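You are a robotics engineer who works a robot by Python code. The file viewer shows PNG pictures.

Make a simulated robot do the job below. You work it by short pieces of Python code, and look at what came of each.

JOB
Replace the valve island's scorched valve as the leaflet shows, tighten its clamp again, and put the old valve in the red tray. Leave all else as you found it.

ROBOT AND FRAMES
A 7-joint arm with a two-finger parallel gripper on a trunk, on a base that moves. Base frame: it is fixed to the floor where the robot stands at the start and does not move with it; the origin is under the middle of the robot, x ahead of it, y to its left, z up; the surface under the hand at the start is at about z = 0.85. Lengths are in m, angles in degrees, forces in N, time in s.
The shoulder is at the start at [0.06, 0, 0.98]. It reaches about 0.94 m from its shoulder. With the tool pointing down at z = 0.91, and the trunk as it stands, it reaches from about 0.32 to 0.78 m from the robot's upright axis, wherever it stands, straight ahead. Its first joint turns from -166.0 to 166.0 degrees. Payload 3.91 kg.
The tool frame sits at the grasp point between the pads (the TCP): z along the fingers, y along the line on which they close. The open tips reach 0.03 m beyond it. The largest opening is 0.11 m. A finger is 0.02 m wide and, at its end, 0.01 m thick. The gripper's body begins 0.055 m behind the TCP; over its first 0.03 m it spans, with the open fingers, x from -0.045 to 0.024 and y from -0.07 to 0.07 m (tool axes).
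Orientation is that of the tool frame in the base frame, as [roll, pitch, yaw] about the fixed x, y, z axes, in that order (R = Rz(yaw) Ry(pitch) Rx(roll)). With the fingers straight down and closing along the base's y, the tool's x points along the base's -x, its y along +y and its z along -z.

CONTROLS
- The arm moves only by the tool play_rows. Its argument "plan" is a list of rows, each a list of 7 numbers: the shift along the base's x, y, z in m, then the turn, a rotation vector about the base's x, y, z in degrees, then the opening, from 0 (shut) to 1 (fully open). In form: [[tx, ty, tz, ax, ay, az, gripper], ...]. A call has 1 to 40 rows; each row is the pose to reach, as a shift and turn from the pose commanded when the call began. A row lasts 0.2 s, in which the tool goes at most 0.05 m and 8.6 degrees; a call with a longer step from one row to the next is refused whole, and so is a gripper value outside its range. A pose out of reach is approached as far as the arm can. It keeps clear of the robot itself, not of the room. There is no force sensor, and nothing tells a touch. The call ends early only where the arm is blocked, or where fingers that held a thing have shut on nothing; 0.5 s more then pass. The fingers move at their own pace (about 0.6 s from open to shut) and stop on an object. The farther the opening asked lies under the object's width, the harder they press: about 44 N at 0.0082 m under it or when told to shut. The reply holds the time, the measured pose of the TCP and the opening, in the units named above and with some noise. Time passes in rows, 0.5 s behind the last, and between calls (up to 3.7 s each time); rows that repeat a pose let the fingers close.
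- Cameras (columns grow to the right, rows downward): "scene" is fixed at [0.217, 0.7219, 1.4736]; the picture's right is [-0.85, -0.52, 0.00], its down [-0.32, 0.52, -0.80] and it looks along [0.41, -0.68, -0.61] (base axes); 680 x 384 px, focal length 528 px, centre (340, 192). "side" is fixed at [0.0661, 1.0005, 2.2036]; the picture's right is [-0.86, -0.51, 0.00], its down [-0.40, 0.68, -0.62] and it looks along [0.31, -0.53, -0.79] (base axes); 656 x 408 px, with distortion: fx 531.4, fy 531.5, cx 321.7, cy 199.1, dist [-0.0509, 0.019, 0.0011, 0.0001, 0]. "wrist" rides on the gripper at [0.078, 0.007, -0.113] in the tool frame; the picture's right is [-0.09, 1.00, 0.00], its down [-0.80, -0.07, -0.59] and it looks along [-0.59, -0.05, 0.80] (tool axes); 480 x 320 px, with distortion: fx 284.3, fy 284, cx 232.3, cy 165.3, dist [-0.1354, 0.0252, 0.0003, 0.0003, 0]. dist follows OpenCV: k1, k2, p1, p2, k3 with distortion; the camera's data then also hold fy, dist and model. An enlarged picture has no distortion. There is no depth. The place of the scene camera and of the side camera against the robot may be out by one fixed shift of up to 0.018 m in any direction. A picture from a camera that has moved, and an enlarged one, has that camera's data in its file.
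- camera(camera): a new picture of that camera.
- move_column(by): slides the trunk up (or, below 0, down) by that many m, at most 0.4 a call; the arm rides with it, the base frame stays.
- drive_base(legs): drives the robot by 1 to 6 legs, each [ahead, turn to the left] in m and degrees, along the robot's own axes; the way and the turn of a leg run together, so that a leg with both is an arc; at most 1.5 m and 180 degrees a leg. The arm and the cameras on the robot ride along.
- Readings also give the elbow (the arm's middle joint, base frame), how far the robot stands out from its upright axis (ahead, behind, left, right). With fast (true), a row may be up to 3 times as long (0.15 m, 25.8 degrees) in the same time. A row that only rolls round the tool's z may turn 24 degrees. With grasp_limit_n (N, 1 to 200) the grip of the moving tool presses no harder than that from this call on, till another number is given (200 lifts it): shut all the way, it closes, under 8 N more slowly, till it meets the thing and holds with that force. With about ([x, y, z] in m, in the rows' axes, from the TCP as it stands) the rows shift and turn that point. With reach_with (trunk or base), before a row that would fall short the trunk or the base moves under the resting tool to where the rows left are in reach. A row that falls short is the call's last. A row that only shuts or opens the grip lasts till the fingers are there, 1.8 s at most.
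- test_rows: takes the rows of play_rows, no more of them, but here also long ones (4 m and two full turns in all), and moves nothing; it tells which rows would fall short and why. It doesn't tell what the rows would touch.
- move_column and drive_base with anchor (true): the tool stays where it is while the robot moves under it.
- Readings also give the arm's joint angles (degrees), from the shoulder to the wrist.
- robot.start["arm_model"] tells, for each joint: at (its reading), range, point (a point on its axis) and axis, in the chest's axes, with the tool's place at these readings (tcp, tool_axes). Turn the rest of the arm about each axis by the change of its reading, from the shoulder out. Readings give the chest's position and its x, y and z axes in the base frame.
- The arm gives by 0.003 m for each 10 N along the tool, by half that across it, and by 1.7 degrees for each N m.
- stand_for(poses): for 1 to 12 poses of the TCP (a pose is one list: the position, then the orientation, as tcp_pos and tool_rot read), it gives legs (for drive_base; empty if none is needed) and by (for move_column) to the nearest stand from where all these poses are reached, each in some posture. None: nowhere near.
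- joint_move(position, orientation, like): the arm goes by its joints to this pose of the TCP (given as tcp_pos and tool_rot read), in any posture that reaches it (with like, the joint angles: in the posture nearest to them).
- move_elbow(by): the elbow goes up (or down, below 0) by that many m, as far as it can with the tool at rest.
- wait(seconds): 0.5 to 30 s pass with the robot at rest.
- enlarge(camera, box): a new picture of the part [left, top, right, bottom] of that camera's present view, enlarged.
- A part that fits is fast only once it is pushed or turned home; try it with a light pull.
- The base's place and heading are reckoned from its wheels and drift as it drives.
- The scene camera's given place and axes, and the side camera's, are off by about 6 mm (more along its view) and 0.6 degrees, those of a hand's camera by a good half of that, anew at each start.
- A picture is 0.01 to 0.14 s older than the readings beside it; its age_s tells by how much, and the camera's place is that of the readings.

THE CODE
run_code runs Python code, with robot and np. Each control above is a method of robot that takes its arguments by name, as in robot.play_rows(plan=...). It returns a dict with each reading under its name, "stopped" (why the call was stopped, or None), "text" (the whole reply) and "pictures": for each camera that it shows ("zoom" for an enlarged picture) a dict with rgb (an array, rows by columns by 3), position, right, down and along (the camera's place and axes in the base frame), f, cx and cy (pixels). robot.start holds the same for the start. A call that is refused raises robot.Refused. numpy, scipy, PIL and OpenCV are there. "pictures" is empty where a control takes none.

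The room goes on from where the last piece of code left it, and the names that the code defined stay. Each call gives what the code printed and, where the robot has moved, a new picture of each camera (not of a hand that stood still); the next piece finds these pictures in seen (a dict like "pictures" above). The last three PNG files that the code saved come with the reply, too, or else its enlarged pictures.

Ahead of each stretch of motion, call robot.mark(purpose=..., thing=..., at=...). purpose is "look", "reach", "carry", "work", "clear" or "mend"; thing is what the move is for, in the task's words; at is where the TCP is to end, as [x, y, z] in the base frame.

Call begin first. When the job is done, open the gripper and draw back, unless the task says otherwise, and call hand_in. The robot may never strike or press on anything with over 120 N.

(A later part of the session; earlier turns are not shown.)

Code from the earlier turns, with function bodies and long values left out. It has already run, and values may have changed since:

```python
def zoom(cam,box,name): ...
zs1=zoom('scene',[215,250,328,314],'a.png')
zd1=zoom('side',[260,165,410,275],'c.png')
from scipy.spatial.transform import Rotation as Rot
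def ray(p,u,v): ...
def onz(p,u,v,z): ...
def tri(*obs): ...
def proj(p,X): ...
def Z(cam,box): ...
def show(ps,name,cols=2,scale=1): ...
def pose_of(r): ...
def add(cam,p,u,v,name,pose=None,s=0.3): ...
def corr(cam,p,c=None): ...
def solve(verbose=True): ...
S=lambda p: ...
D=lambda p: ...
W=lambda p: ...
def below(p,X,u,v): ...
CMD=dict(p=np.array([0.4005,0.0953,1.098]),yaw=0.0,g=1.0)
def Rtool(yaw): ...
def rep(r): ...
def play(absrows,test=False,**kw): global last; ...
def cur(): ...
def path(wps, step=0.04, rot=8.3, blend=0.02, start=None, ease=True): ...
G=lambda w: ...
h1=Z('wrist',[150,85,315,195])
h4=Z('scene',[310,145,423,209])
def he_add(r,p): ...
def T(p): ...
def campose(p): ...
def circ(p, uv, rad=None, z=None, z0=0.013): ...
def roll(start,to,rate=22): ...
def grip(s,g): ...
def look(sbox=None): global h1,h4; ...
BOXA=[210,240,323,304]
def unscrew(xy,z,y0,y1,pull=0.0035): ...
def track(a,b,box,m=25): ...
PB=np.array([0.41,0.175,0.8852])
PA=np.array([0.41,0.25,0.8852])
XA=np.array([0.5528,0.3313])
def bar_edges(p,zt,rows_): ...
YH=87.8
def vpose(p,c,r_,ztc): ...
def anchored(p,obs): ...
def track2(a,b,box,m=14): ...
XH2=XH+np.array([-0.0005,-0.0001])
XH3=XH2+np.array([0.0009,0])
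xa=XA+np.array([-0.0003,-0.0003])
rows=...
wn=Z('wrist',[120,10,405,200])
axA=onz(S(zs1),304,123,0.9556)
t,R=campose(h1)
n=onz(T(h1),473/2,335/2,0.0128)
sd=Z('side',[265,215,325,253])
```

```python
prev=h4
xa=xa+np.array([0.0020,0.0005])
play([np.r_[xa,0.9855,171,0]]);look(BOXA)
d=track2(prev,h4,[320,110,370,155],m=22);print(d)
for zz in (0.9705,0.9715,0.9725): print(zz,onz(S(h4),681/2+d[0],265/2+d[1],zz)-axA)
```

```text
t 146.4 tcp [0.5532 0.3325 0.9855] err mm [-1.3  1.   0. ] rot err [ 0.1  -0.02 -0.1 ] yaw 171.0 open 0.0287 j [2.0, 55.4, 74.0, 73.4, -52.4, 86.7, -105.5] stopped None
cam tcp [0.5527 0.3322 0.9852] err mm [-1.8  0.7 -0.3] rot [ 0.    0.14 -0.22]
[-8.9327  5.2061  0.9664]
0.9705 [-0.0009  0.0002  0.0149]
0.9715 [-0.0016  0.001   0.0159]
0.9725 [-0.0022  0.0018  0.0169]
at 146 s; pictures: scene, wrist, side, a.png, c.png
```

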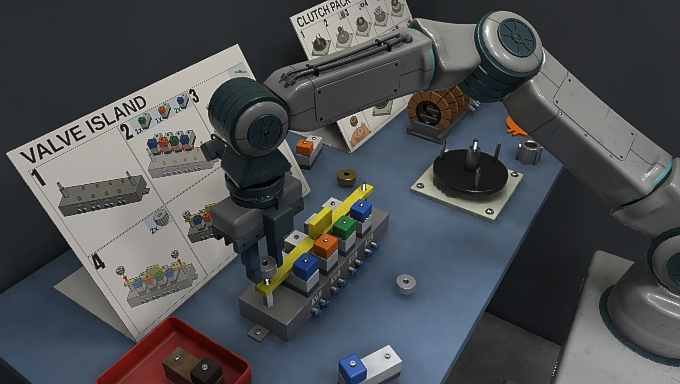

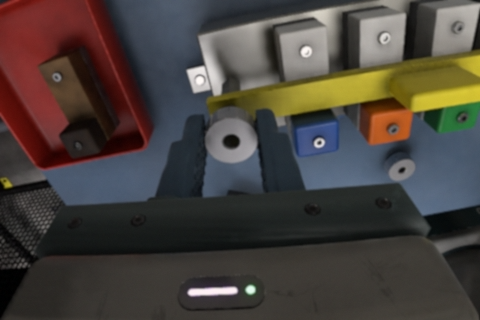

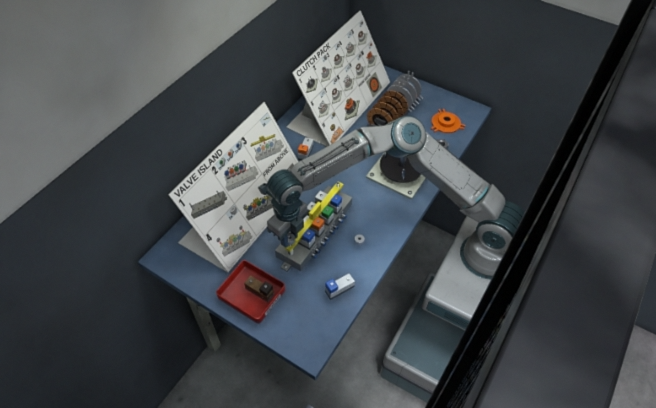

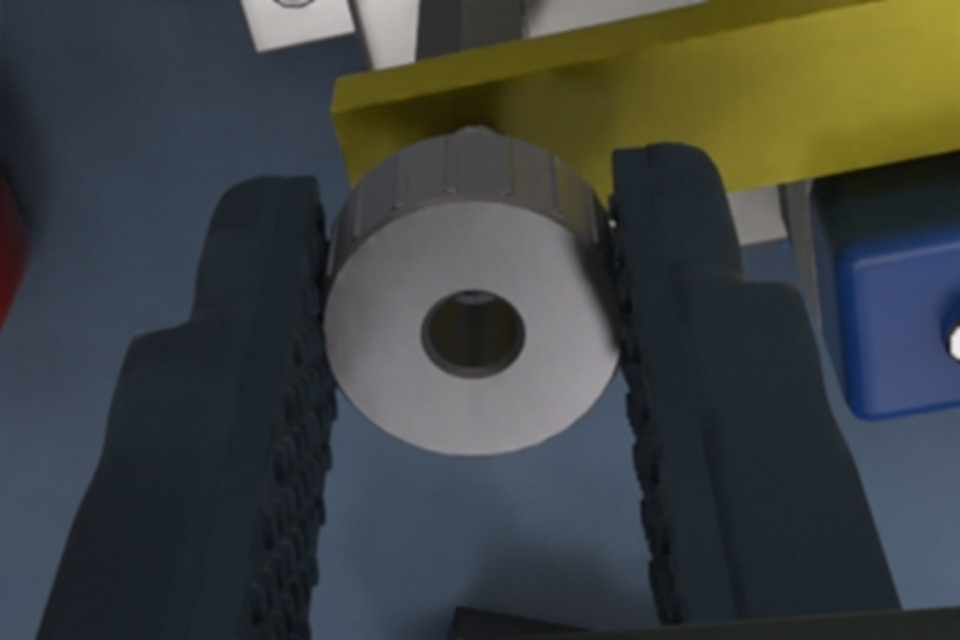

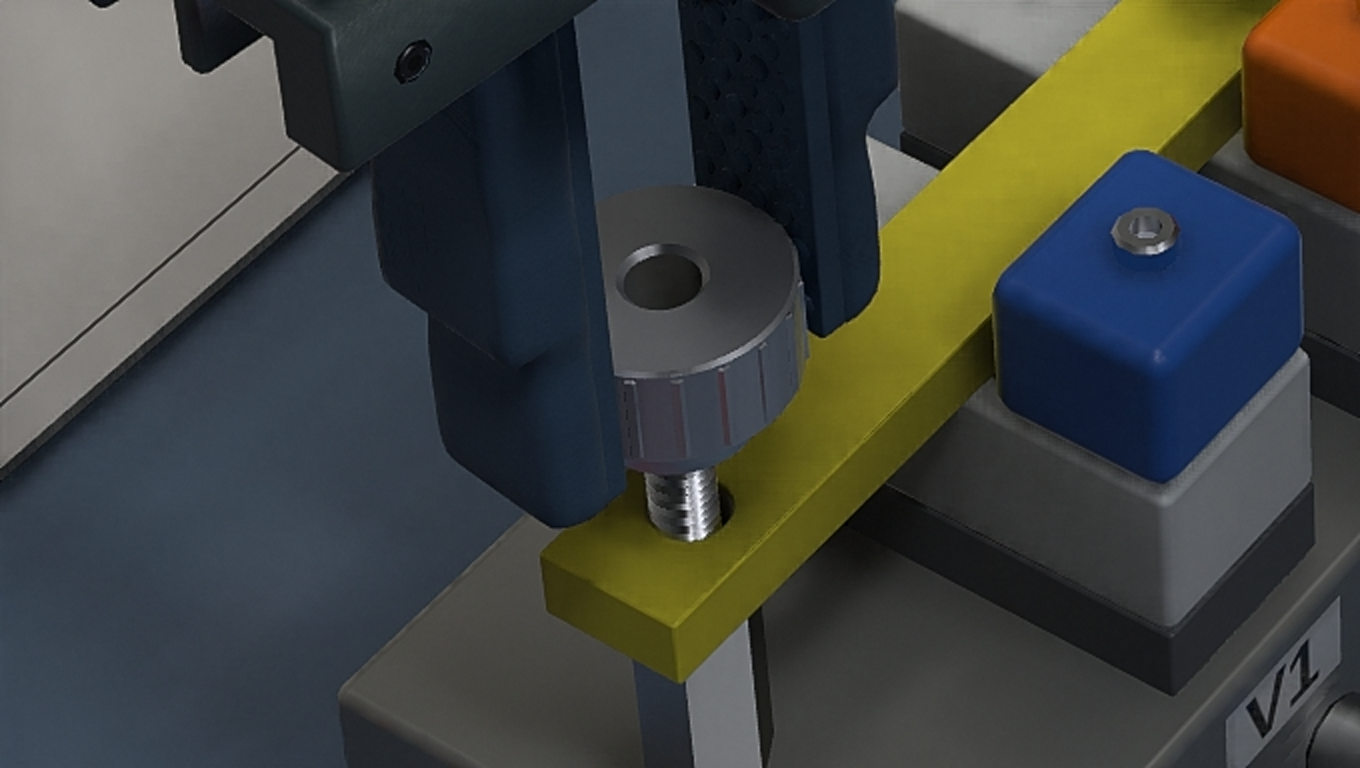

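```python
xa=xa+np.array([0.0005,-0.0004])
play([np.r_[xa,z,171,0] for z in (0.984,0.982,0.979,0.976,0.973)]);look(BOXA)
```

```text
t 147.7 tcp [0.5542 0.3312 0.9749] err mm [-0.8  0.1  1.9] rot err [ 0.34  0.25 -0.1 ] yaw 171.0 open 0.0287 j [2.2, 56.0, 73.5, 74.2, -52.6, 85.6, -105.4] stopped None
cam tcp [0.553  0.3328 0.9743] err mm [-2.   1.7  1.3] rot [ 0.17  0.13 -0.15]
at 148 s; pictures: scene, wrist, side, a.png, c.png
```

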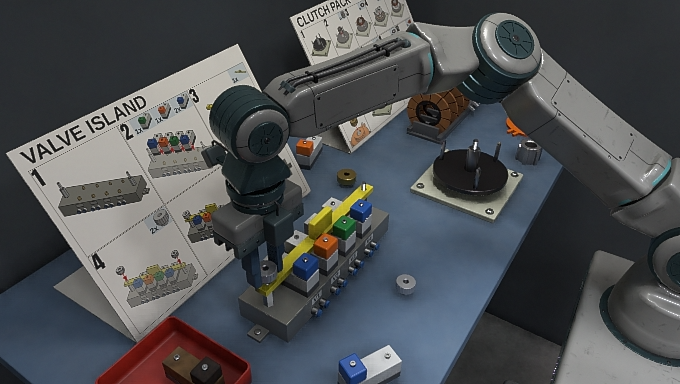

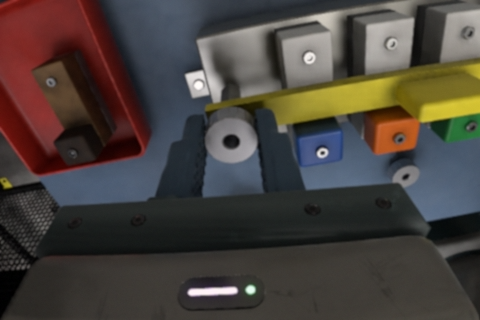

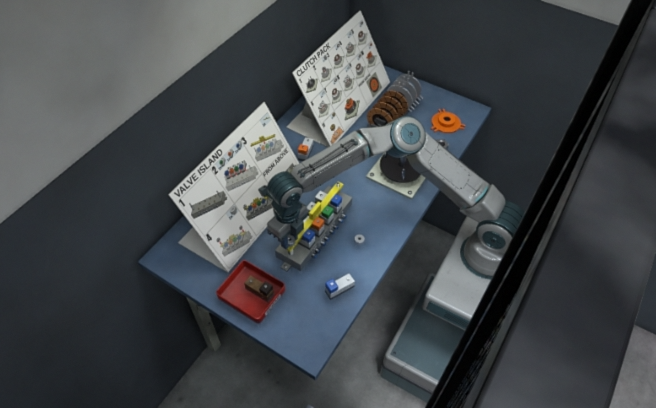

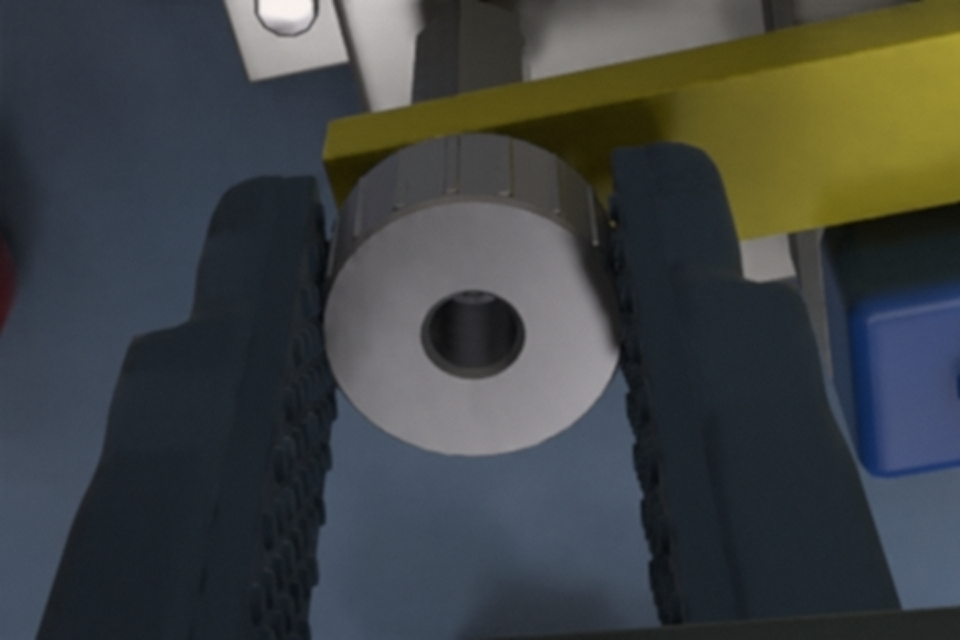

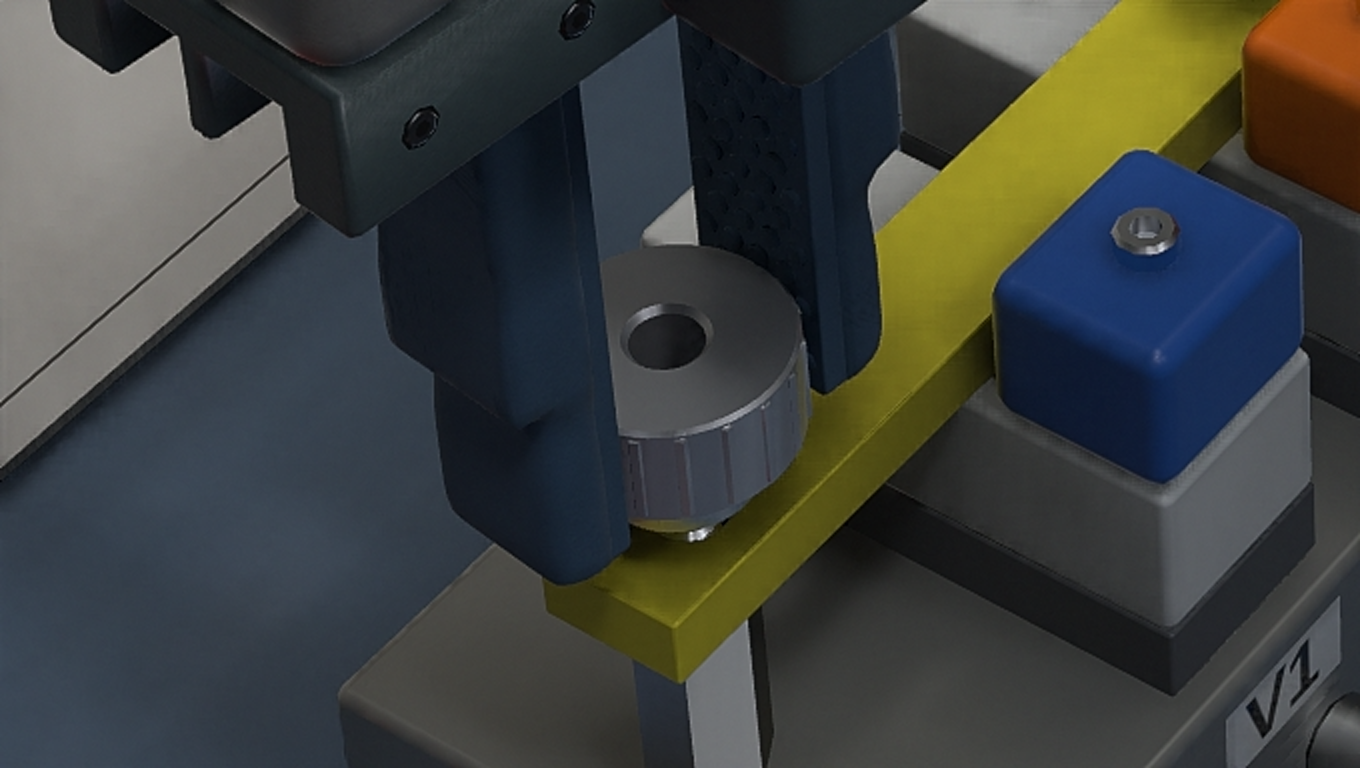

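```python
XA2=np.array([0.5532,0.3312])
robot.mark(purpose='work',thing='clamp nut beside V1',at=[*XA2.tolist(),0.969])
rows=[np.r_[XA2,0.9715,163,0]];rows+=roll(rows[-1],-129)
play(rows);look(BOXA);tA=[(h1,h4)]
def screw(xy,z,y0,y1,push=0.002,rate=22):
    rows=grip(cur(),G(0.040))
    rows.append(np.r_[xy,z,rows[-1][3]+8,G(0.040)])
    rows+=roll(rows[-1],y0);rows+=grip(rows[-1],0)
    rows.append(np.r_[xy,z-push,y0-8,0]);rows+=roll(rows[-1],y1,rate)
    return play(rows)
screw(XA2,0.973,171,-129);look(BOXA);tA.append((h1,h4))
show([tA[0][1],tA[1][1]],'b.png');print(track2(tA[0][1],tA[1][1],[258,160,300,235]))
```

```text
t 151.3 tcp [0.5532 0.3316 0.9733] err mm [0.  0.4 1.8] rot err [ 0.31 -0.25  0.1 ] yaw -129.0 open 0.0287 j [-25.6, 36.2, 13.4, 74.8, -8.2, 69.5, 168.2] stopped None
cam tcp [0.5532 0.3329 0.9736] err mm [-0.   1.7  2.1] rot [ 0.44 -0.2   0.01]
t 159.3 tcp [0.5541 0.3316 0.9722] err mm [0.9 0.4 1.2] rot err [-0.  -0.  -0.2] yaw -129.0 open 0.0288 j [-26.0, 36.5, 13.0, 74.7, -8.2, 69.7, 168.5] stopped None
cam tcp [0.5537 0.3322 0.9711] err mm [0.5 1.  0.1] rot [-0.03  0.01 -0.11]
[0.2393 2.9779 0.8941]
at 159 s; pictures: scene, wrist, side, a.png, c.png, b.png
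```

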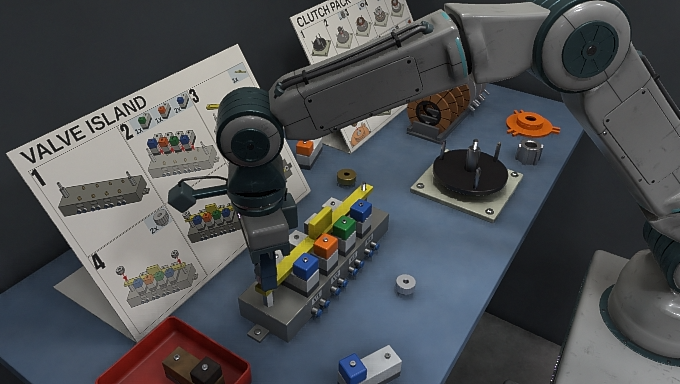

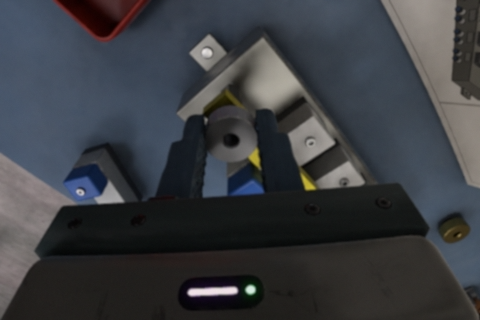

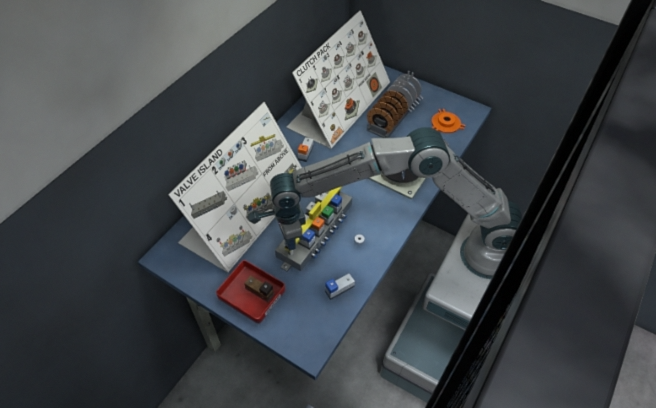

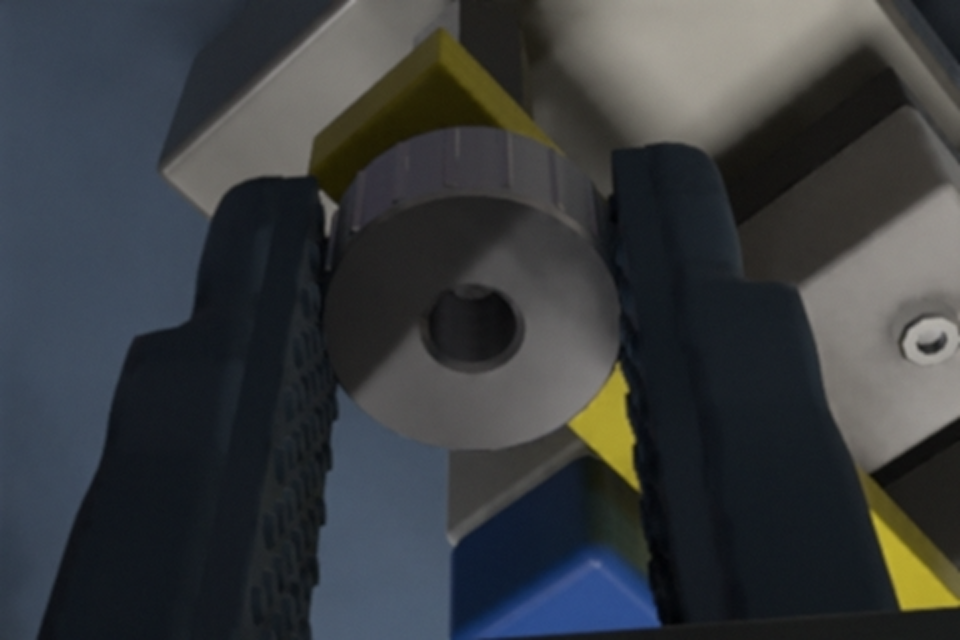

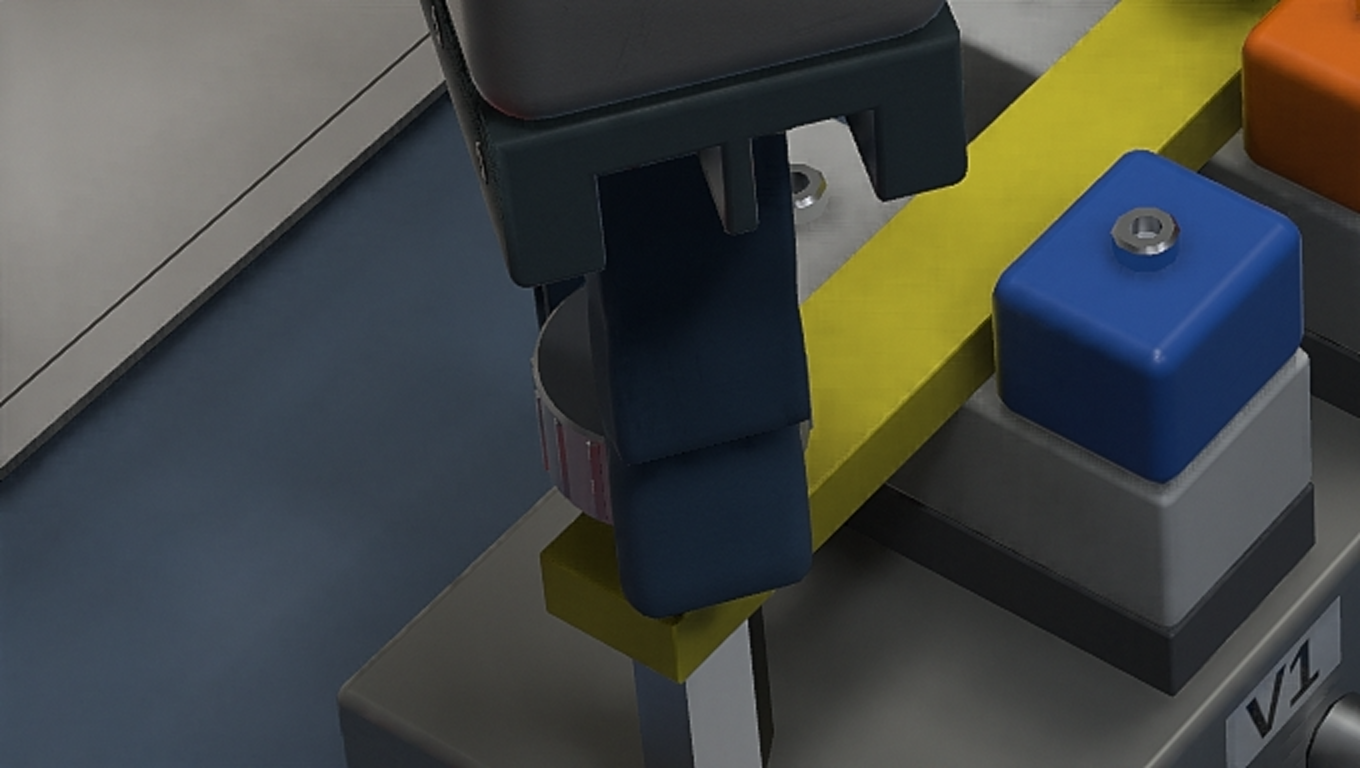

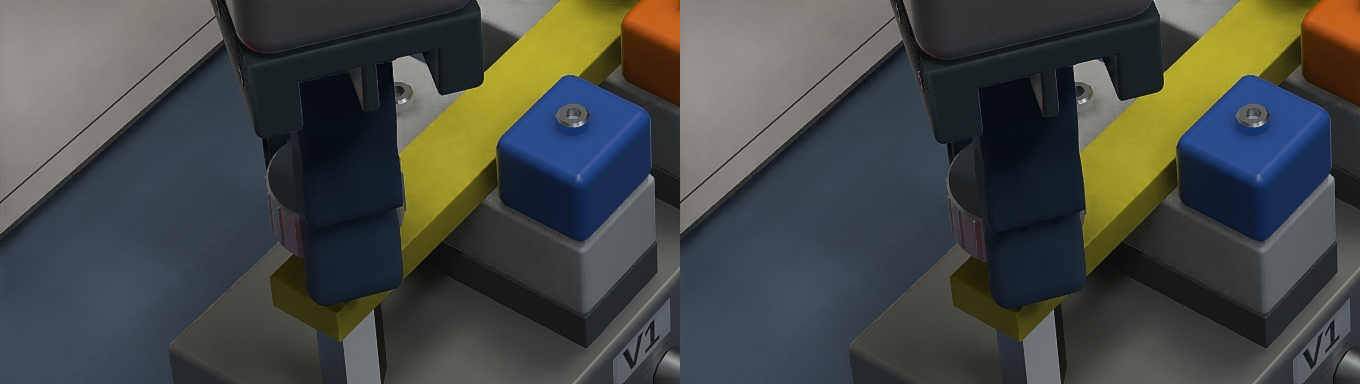

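```python
for z,y1 in ((0.972,-129),(0.971,-129)):
    screw(XA2,z,171,y1,push=0.0015);look(BOXA);tA.append((h1,h4));print(track2(tA[-2][1],tA[-1][1],[258,160,300,235]))
refA={'rgb':np.roll(np.roll(zs1['rgb'],30,1),60,0)}
print('to seat',track2(tA[-1][1],refA,[262,175,300,245]))
show([refA,tA[-1][1]],'b.png')
```

```text
t 167.1 tcp [0.5543 0.3329 0.9716] err mm [1.1 1.7 1.1] rot err [-0.06 -0.08 -0.1 ] yaw -129.0 open 0.0287 j [-25.8, 36.6, 13.4, 74.9, -8.6, 69.5, 168.8] stopped None
cam tcp [0.5538 0.3329 0.9706] err mm [0.6 1.7 0.1] rot [-0.23 -0.08 -0.02]
[0.0998 3.2874 0.9317]
t 175.1 tcp [0.5539 0.3324 0.9711] err mm [0.7 1.2 1.6] rot err [ 0.01 -0.14 -0.2 ] yaw -129.0 open 0.0286 j [-25.6, 36.4, 13.6, 75.2, -8.6, 69.2, 168.9] stopped None
cam tcp [0.552  0.3321 0.9688] err mm [-1.2  0.9 -0.7] rot [ 0.09 -0.13 -0.15]
[0.2943 3.0661 0.8802]
to seat [ 14.     -14.      -0.1921]
at 175 s; pictures: scene, wrist, side, a.png, c.png, b.png
```

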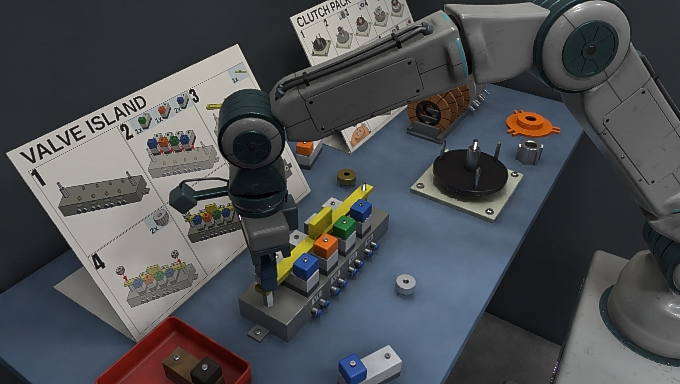

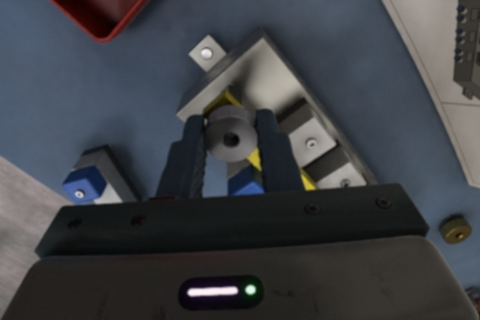

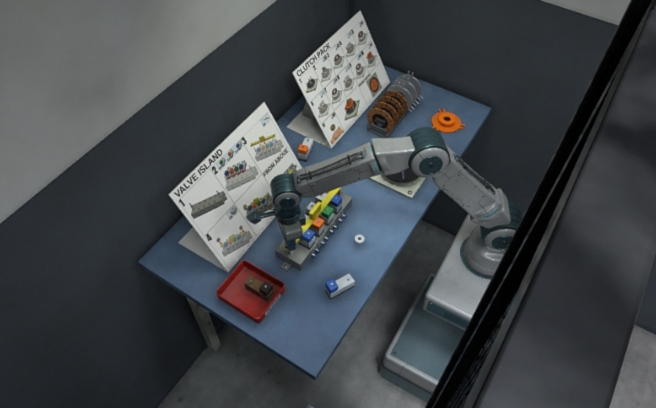

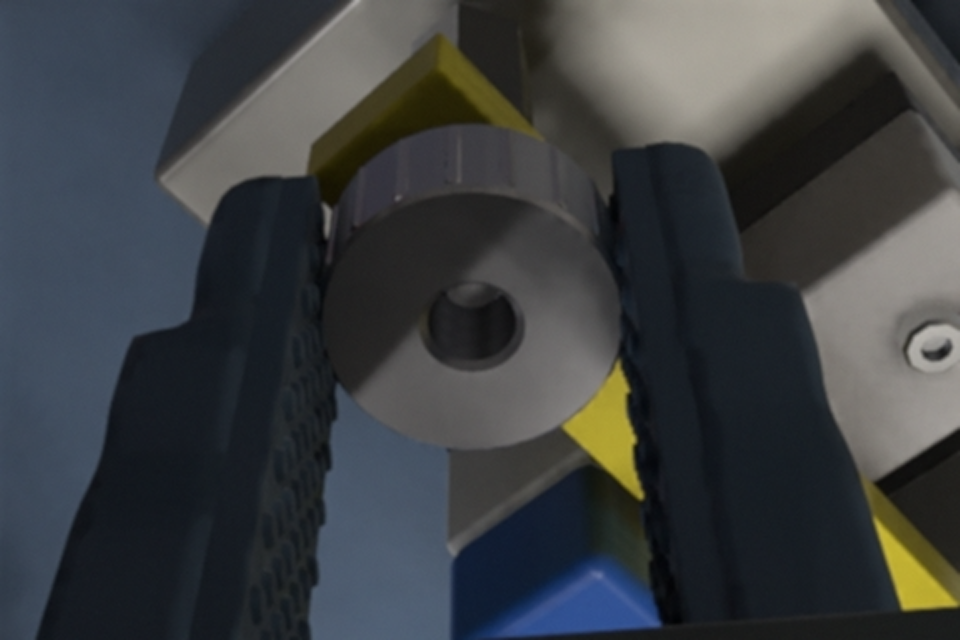

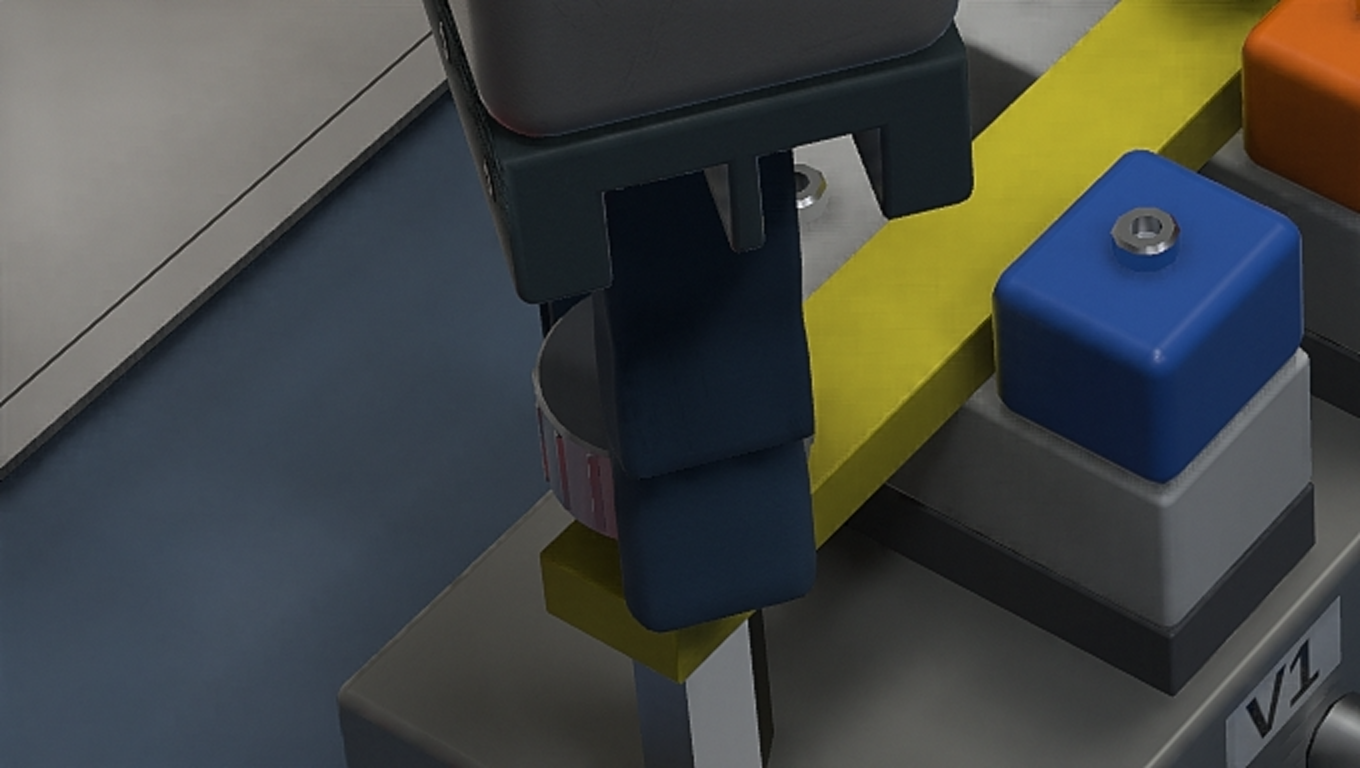

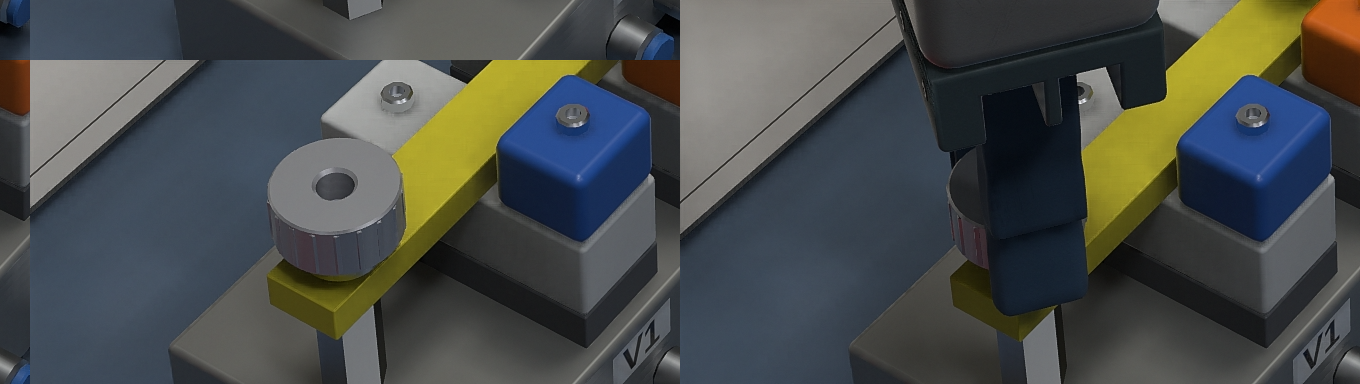

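```python
screw(XA2,0.970,180,-55,push=0.0012);look(BOXA);tA.append((h1,h4))
```

```text
t 182.5 tcp [0.5521 0.3327 0.9702] err mm [-1.1  1.5  1.4] rot err [ 0.11 -0.16 -0.2 ] yaw -55.0 open 0.0284 j [-16.4, 38.6, 29.2, 75.4, -18.7, 70.5, 101.6] stopped None
cam tcp [0.5529 0.3329 0.9698] err mm [-0.3  1.7  1. ] rot [ 0.08 -0.12 -0.26]
at 182 s; pictures: scene, wrist, side, a.png, c.png
```

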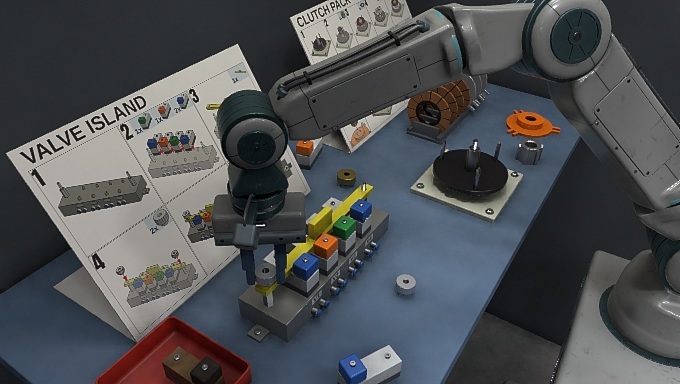

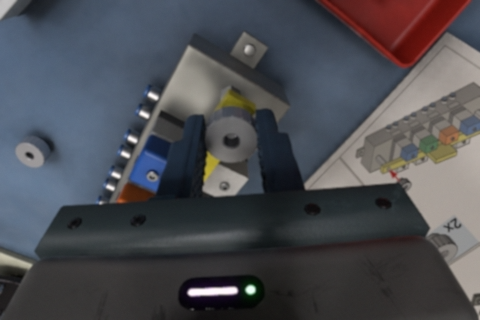

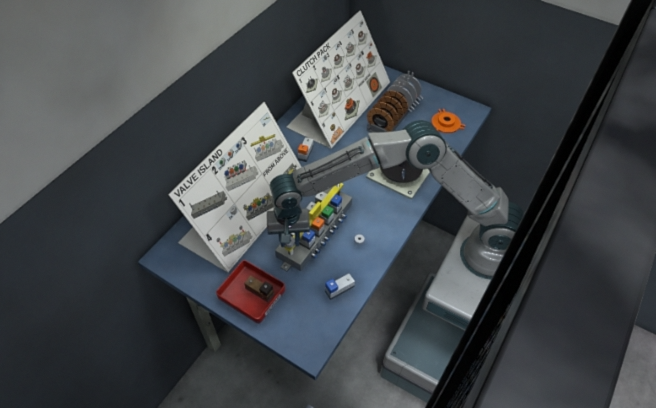

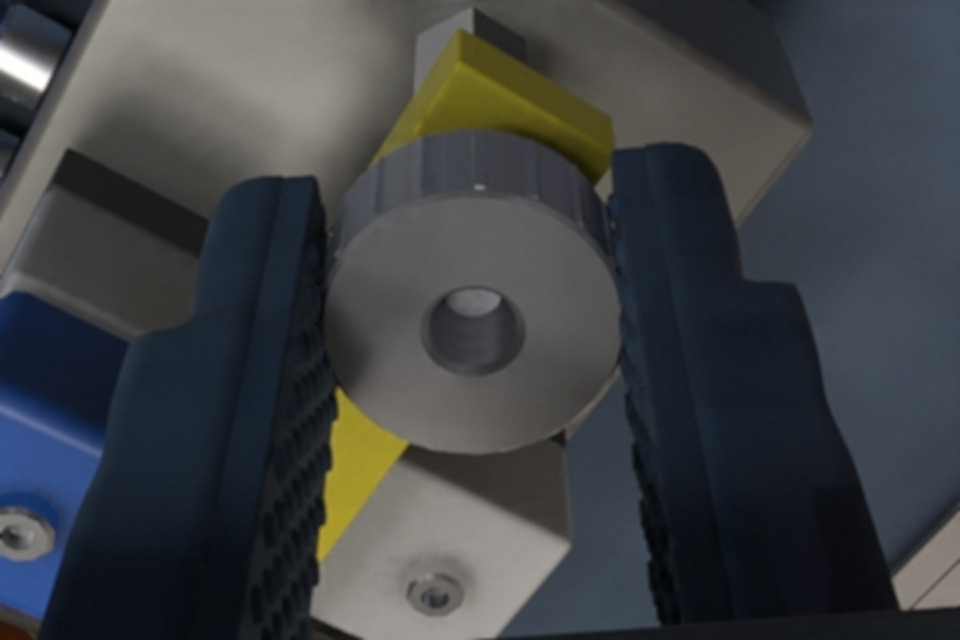

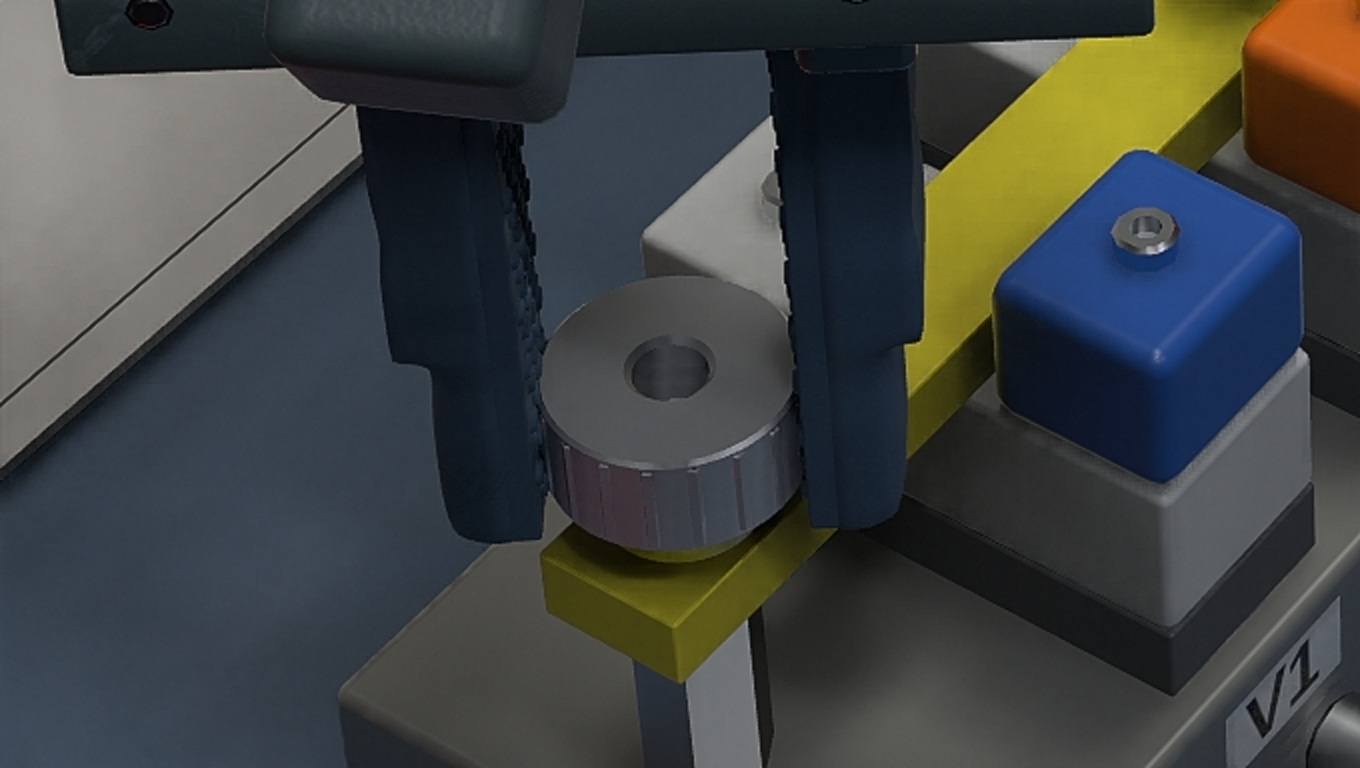

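```python
KB=[195,98,267,146]
kn=[Z('wrist',KB)]
def nudge(d):
    s=cur();n=int(np.ceil(abs(d)/5));play([np.r_[s[:3],s[3]+d*(i+1)/n,0] for i in range(n)])
    kn.append(Z('wrist',KB));p,R=pose_of(last)
    e=Rot.from_matrix(R@Rtool(CMD['yaw']).T).as_rotvec(degrees=True)[2]
    return e
for i in range(4):
    e=nudge(-14)
    if e>0.7: break
show(kn,'a.png',cols=3)
```

```text
t 183.3 tcp [0.5522 0.3328 0.9701] err mm [-1.   1.6  1.3] rot err [ 0.17 -0.15  0.3 ] yaw -69.0 open 0.0284 j [-18.3, 38.0, 25.8, 75.3, -16.5, 70.1, 113.6] stopped None
t 184.3 tcp [0.5533 0.3311 0.9696] err mm [ 0.1 -0.1  0.8] rot err [ 0.12 -0.19  0.4 ] yaw -83.0 open 0.0287 j [-20.3, 37.6, 22.4, 75.2, -14.2, 69.8, 125.9] stopped None
t 185.2 tcp [0.5532 0.3313 0.9696] err mm [0.  0.1 0.8] rot err [0.01 0.1  0.7 ] yaw -97.0 open 0.0282 j [-21.1, 37.4, 21.0, 75.2, -13.3, 69.7, 139.0] stopped None
t 186.1 tcp [0.5531 0.331  0.9695] err mm [-0.1 -0.2  0.7] rot err [ 0.09 -0.04  0.6 ] yaw -111.0 open 0.0288 j [-23.1, 36.9, 17.5, 75.3, -11.0, 69.4, 151.5] stopped None
at 186 s; pictures: scene, wrist, side, a.png
```

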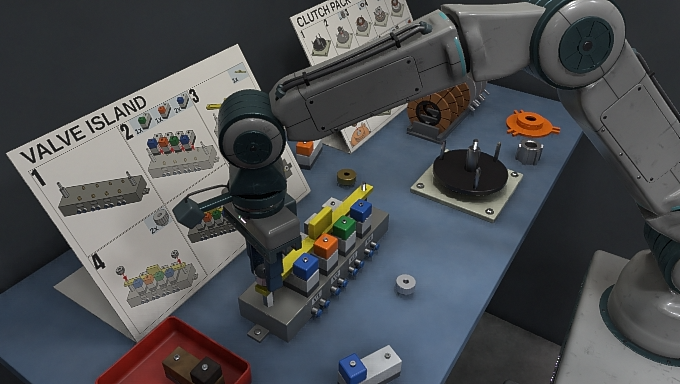

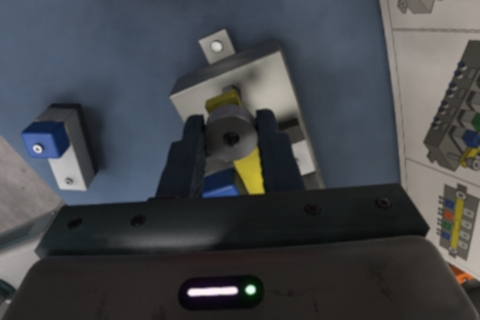

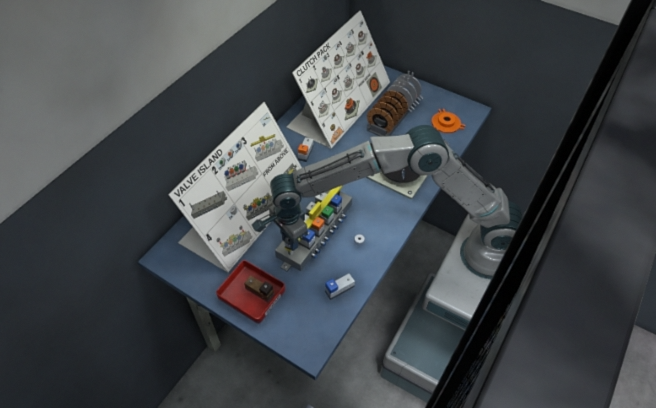

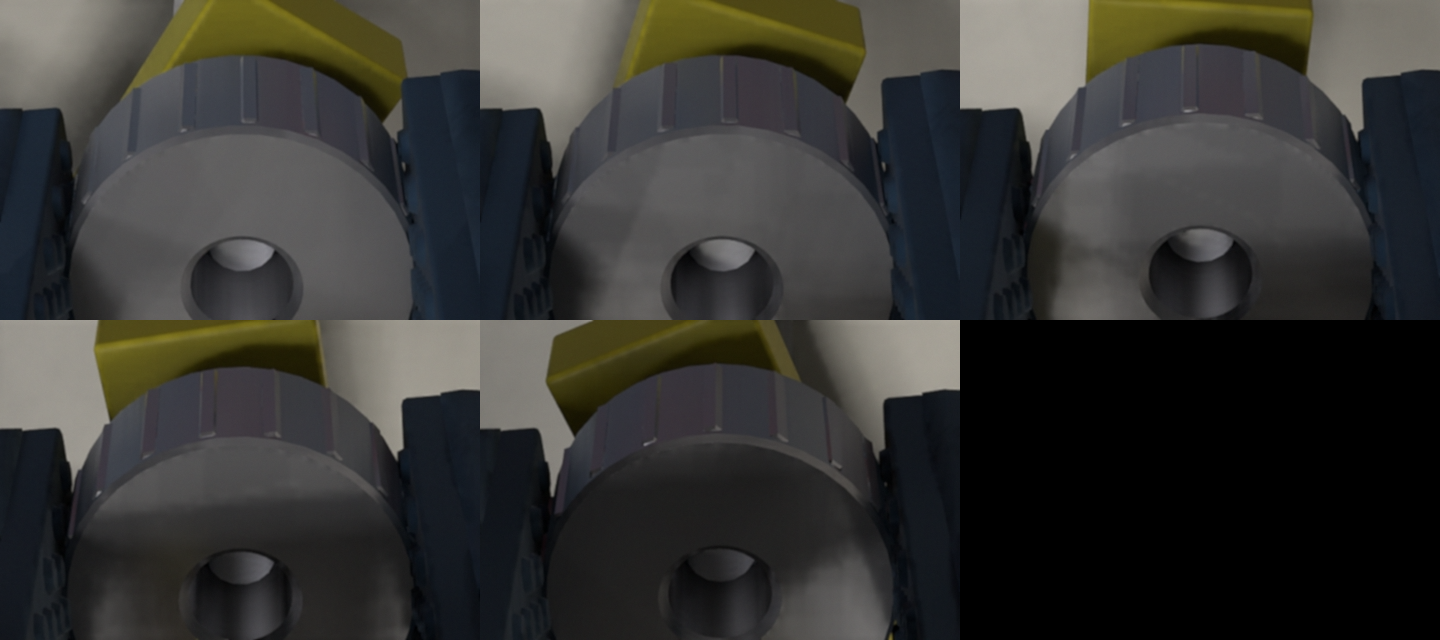

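```python
e=nudge(-14);show(kn[-3:],'a.png',cols=3)
```

```text
t 187.0 tcp [0.5532 0.3315 0.9695] err mm [0.  0.3 0.7] rot err [0.14 0.03 0.5 ] yaw -125.0 open 0.0287 j [-25.3, 36.6, 14.0, 75.2, -8.8, 69.2, 164.2] stopped None
at 187 s; pictures: scene, wrist, side, a.png
```

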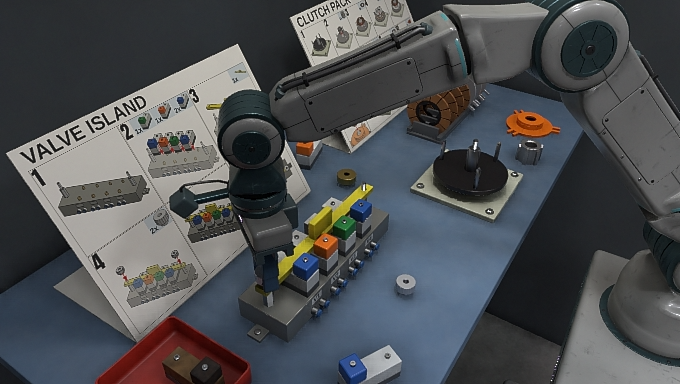

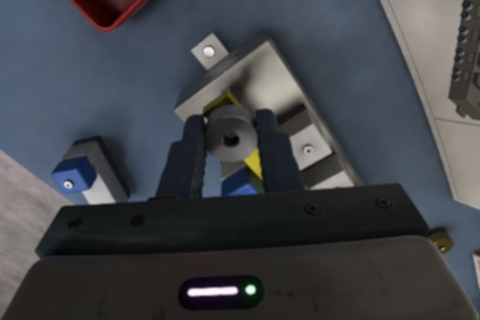

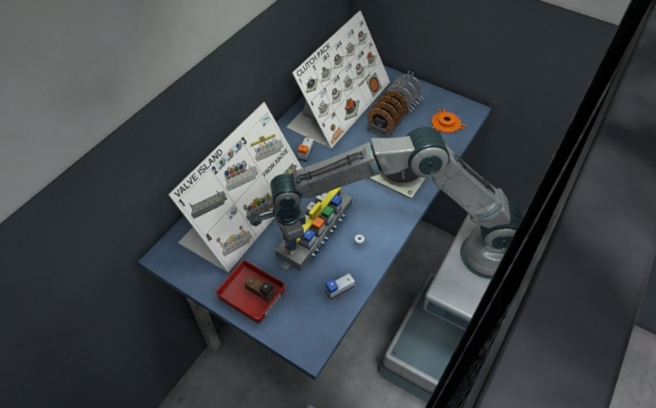

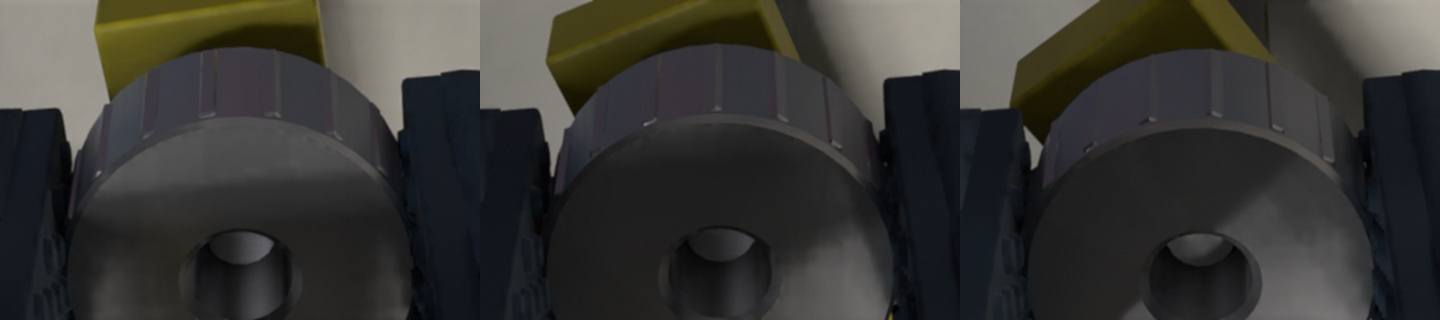

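```python
robot.mark(purpose='clear',thing='clamp nut beside V1',at=[*XA2.tolist(),0.969])
play(grip(cur(),G(0.044)))
robot.mark(purpose='reach',thing='clamp nut beside V4',at=PB.tolist())
rows=path([[*XA2,1.025,-115,G(.044)],[0.43,0.20,1.0,-12,G(.044)],[*PB[:2],0.94,16,G(.044)],[*PB[:2],0.90,20,G(.044)]],step=0.033,blend=0.03)
rows+=[np.r_[PB[:2],0.891,20,G(.044)],np.r_[PB,20,G(.044)]]
play(rows);look(BOXA);nA=h4;show([refA,nA],'b.png')
```

```text
t 187.6 tcp [0.5526 0.3323 0.9695] err mm [-0.6  1.1  0.7] rot err [0.14 0.02 0.1 ] yaw -125.0 open 0.0436 j [-25.4, 36.7, 13.9, 75.1, -8.7, 69.2, 164.7] stopped None
t 192.5 tcp [0.4102 0.1759 0.8858] err mm [0.2 0.9 0.6] rot err [-0.07  0.19  0.  ] yaw 20.0 open 0.0436 j [7.1, 19.5, 38.8, 124.5, -18.1, 41.8, 23.8] stopped None
cam tcp [0.4101 0.1758 0.8857] err mm [0.1 0.8 0.5] rot [-0.02  0.26 -0.  ]
at 192 s; pictures: scene, wrist, side, a.png, c.png, b.png
```

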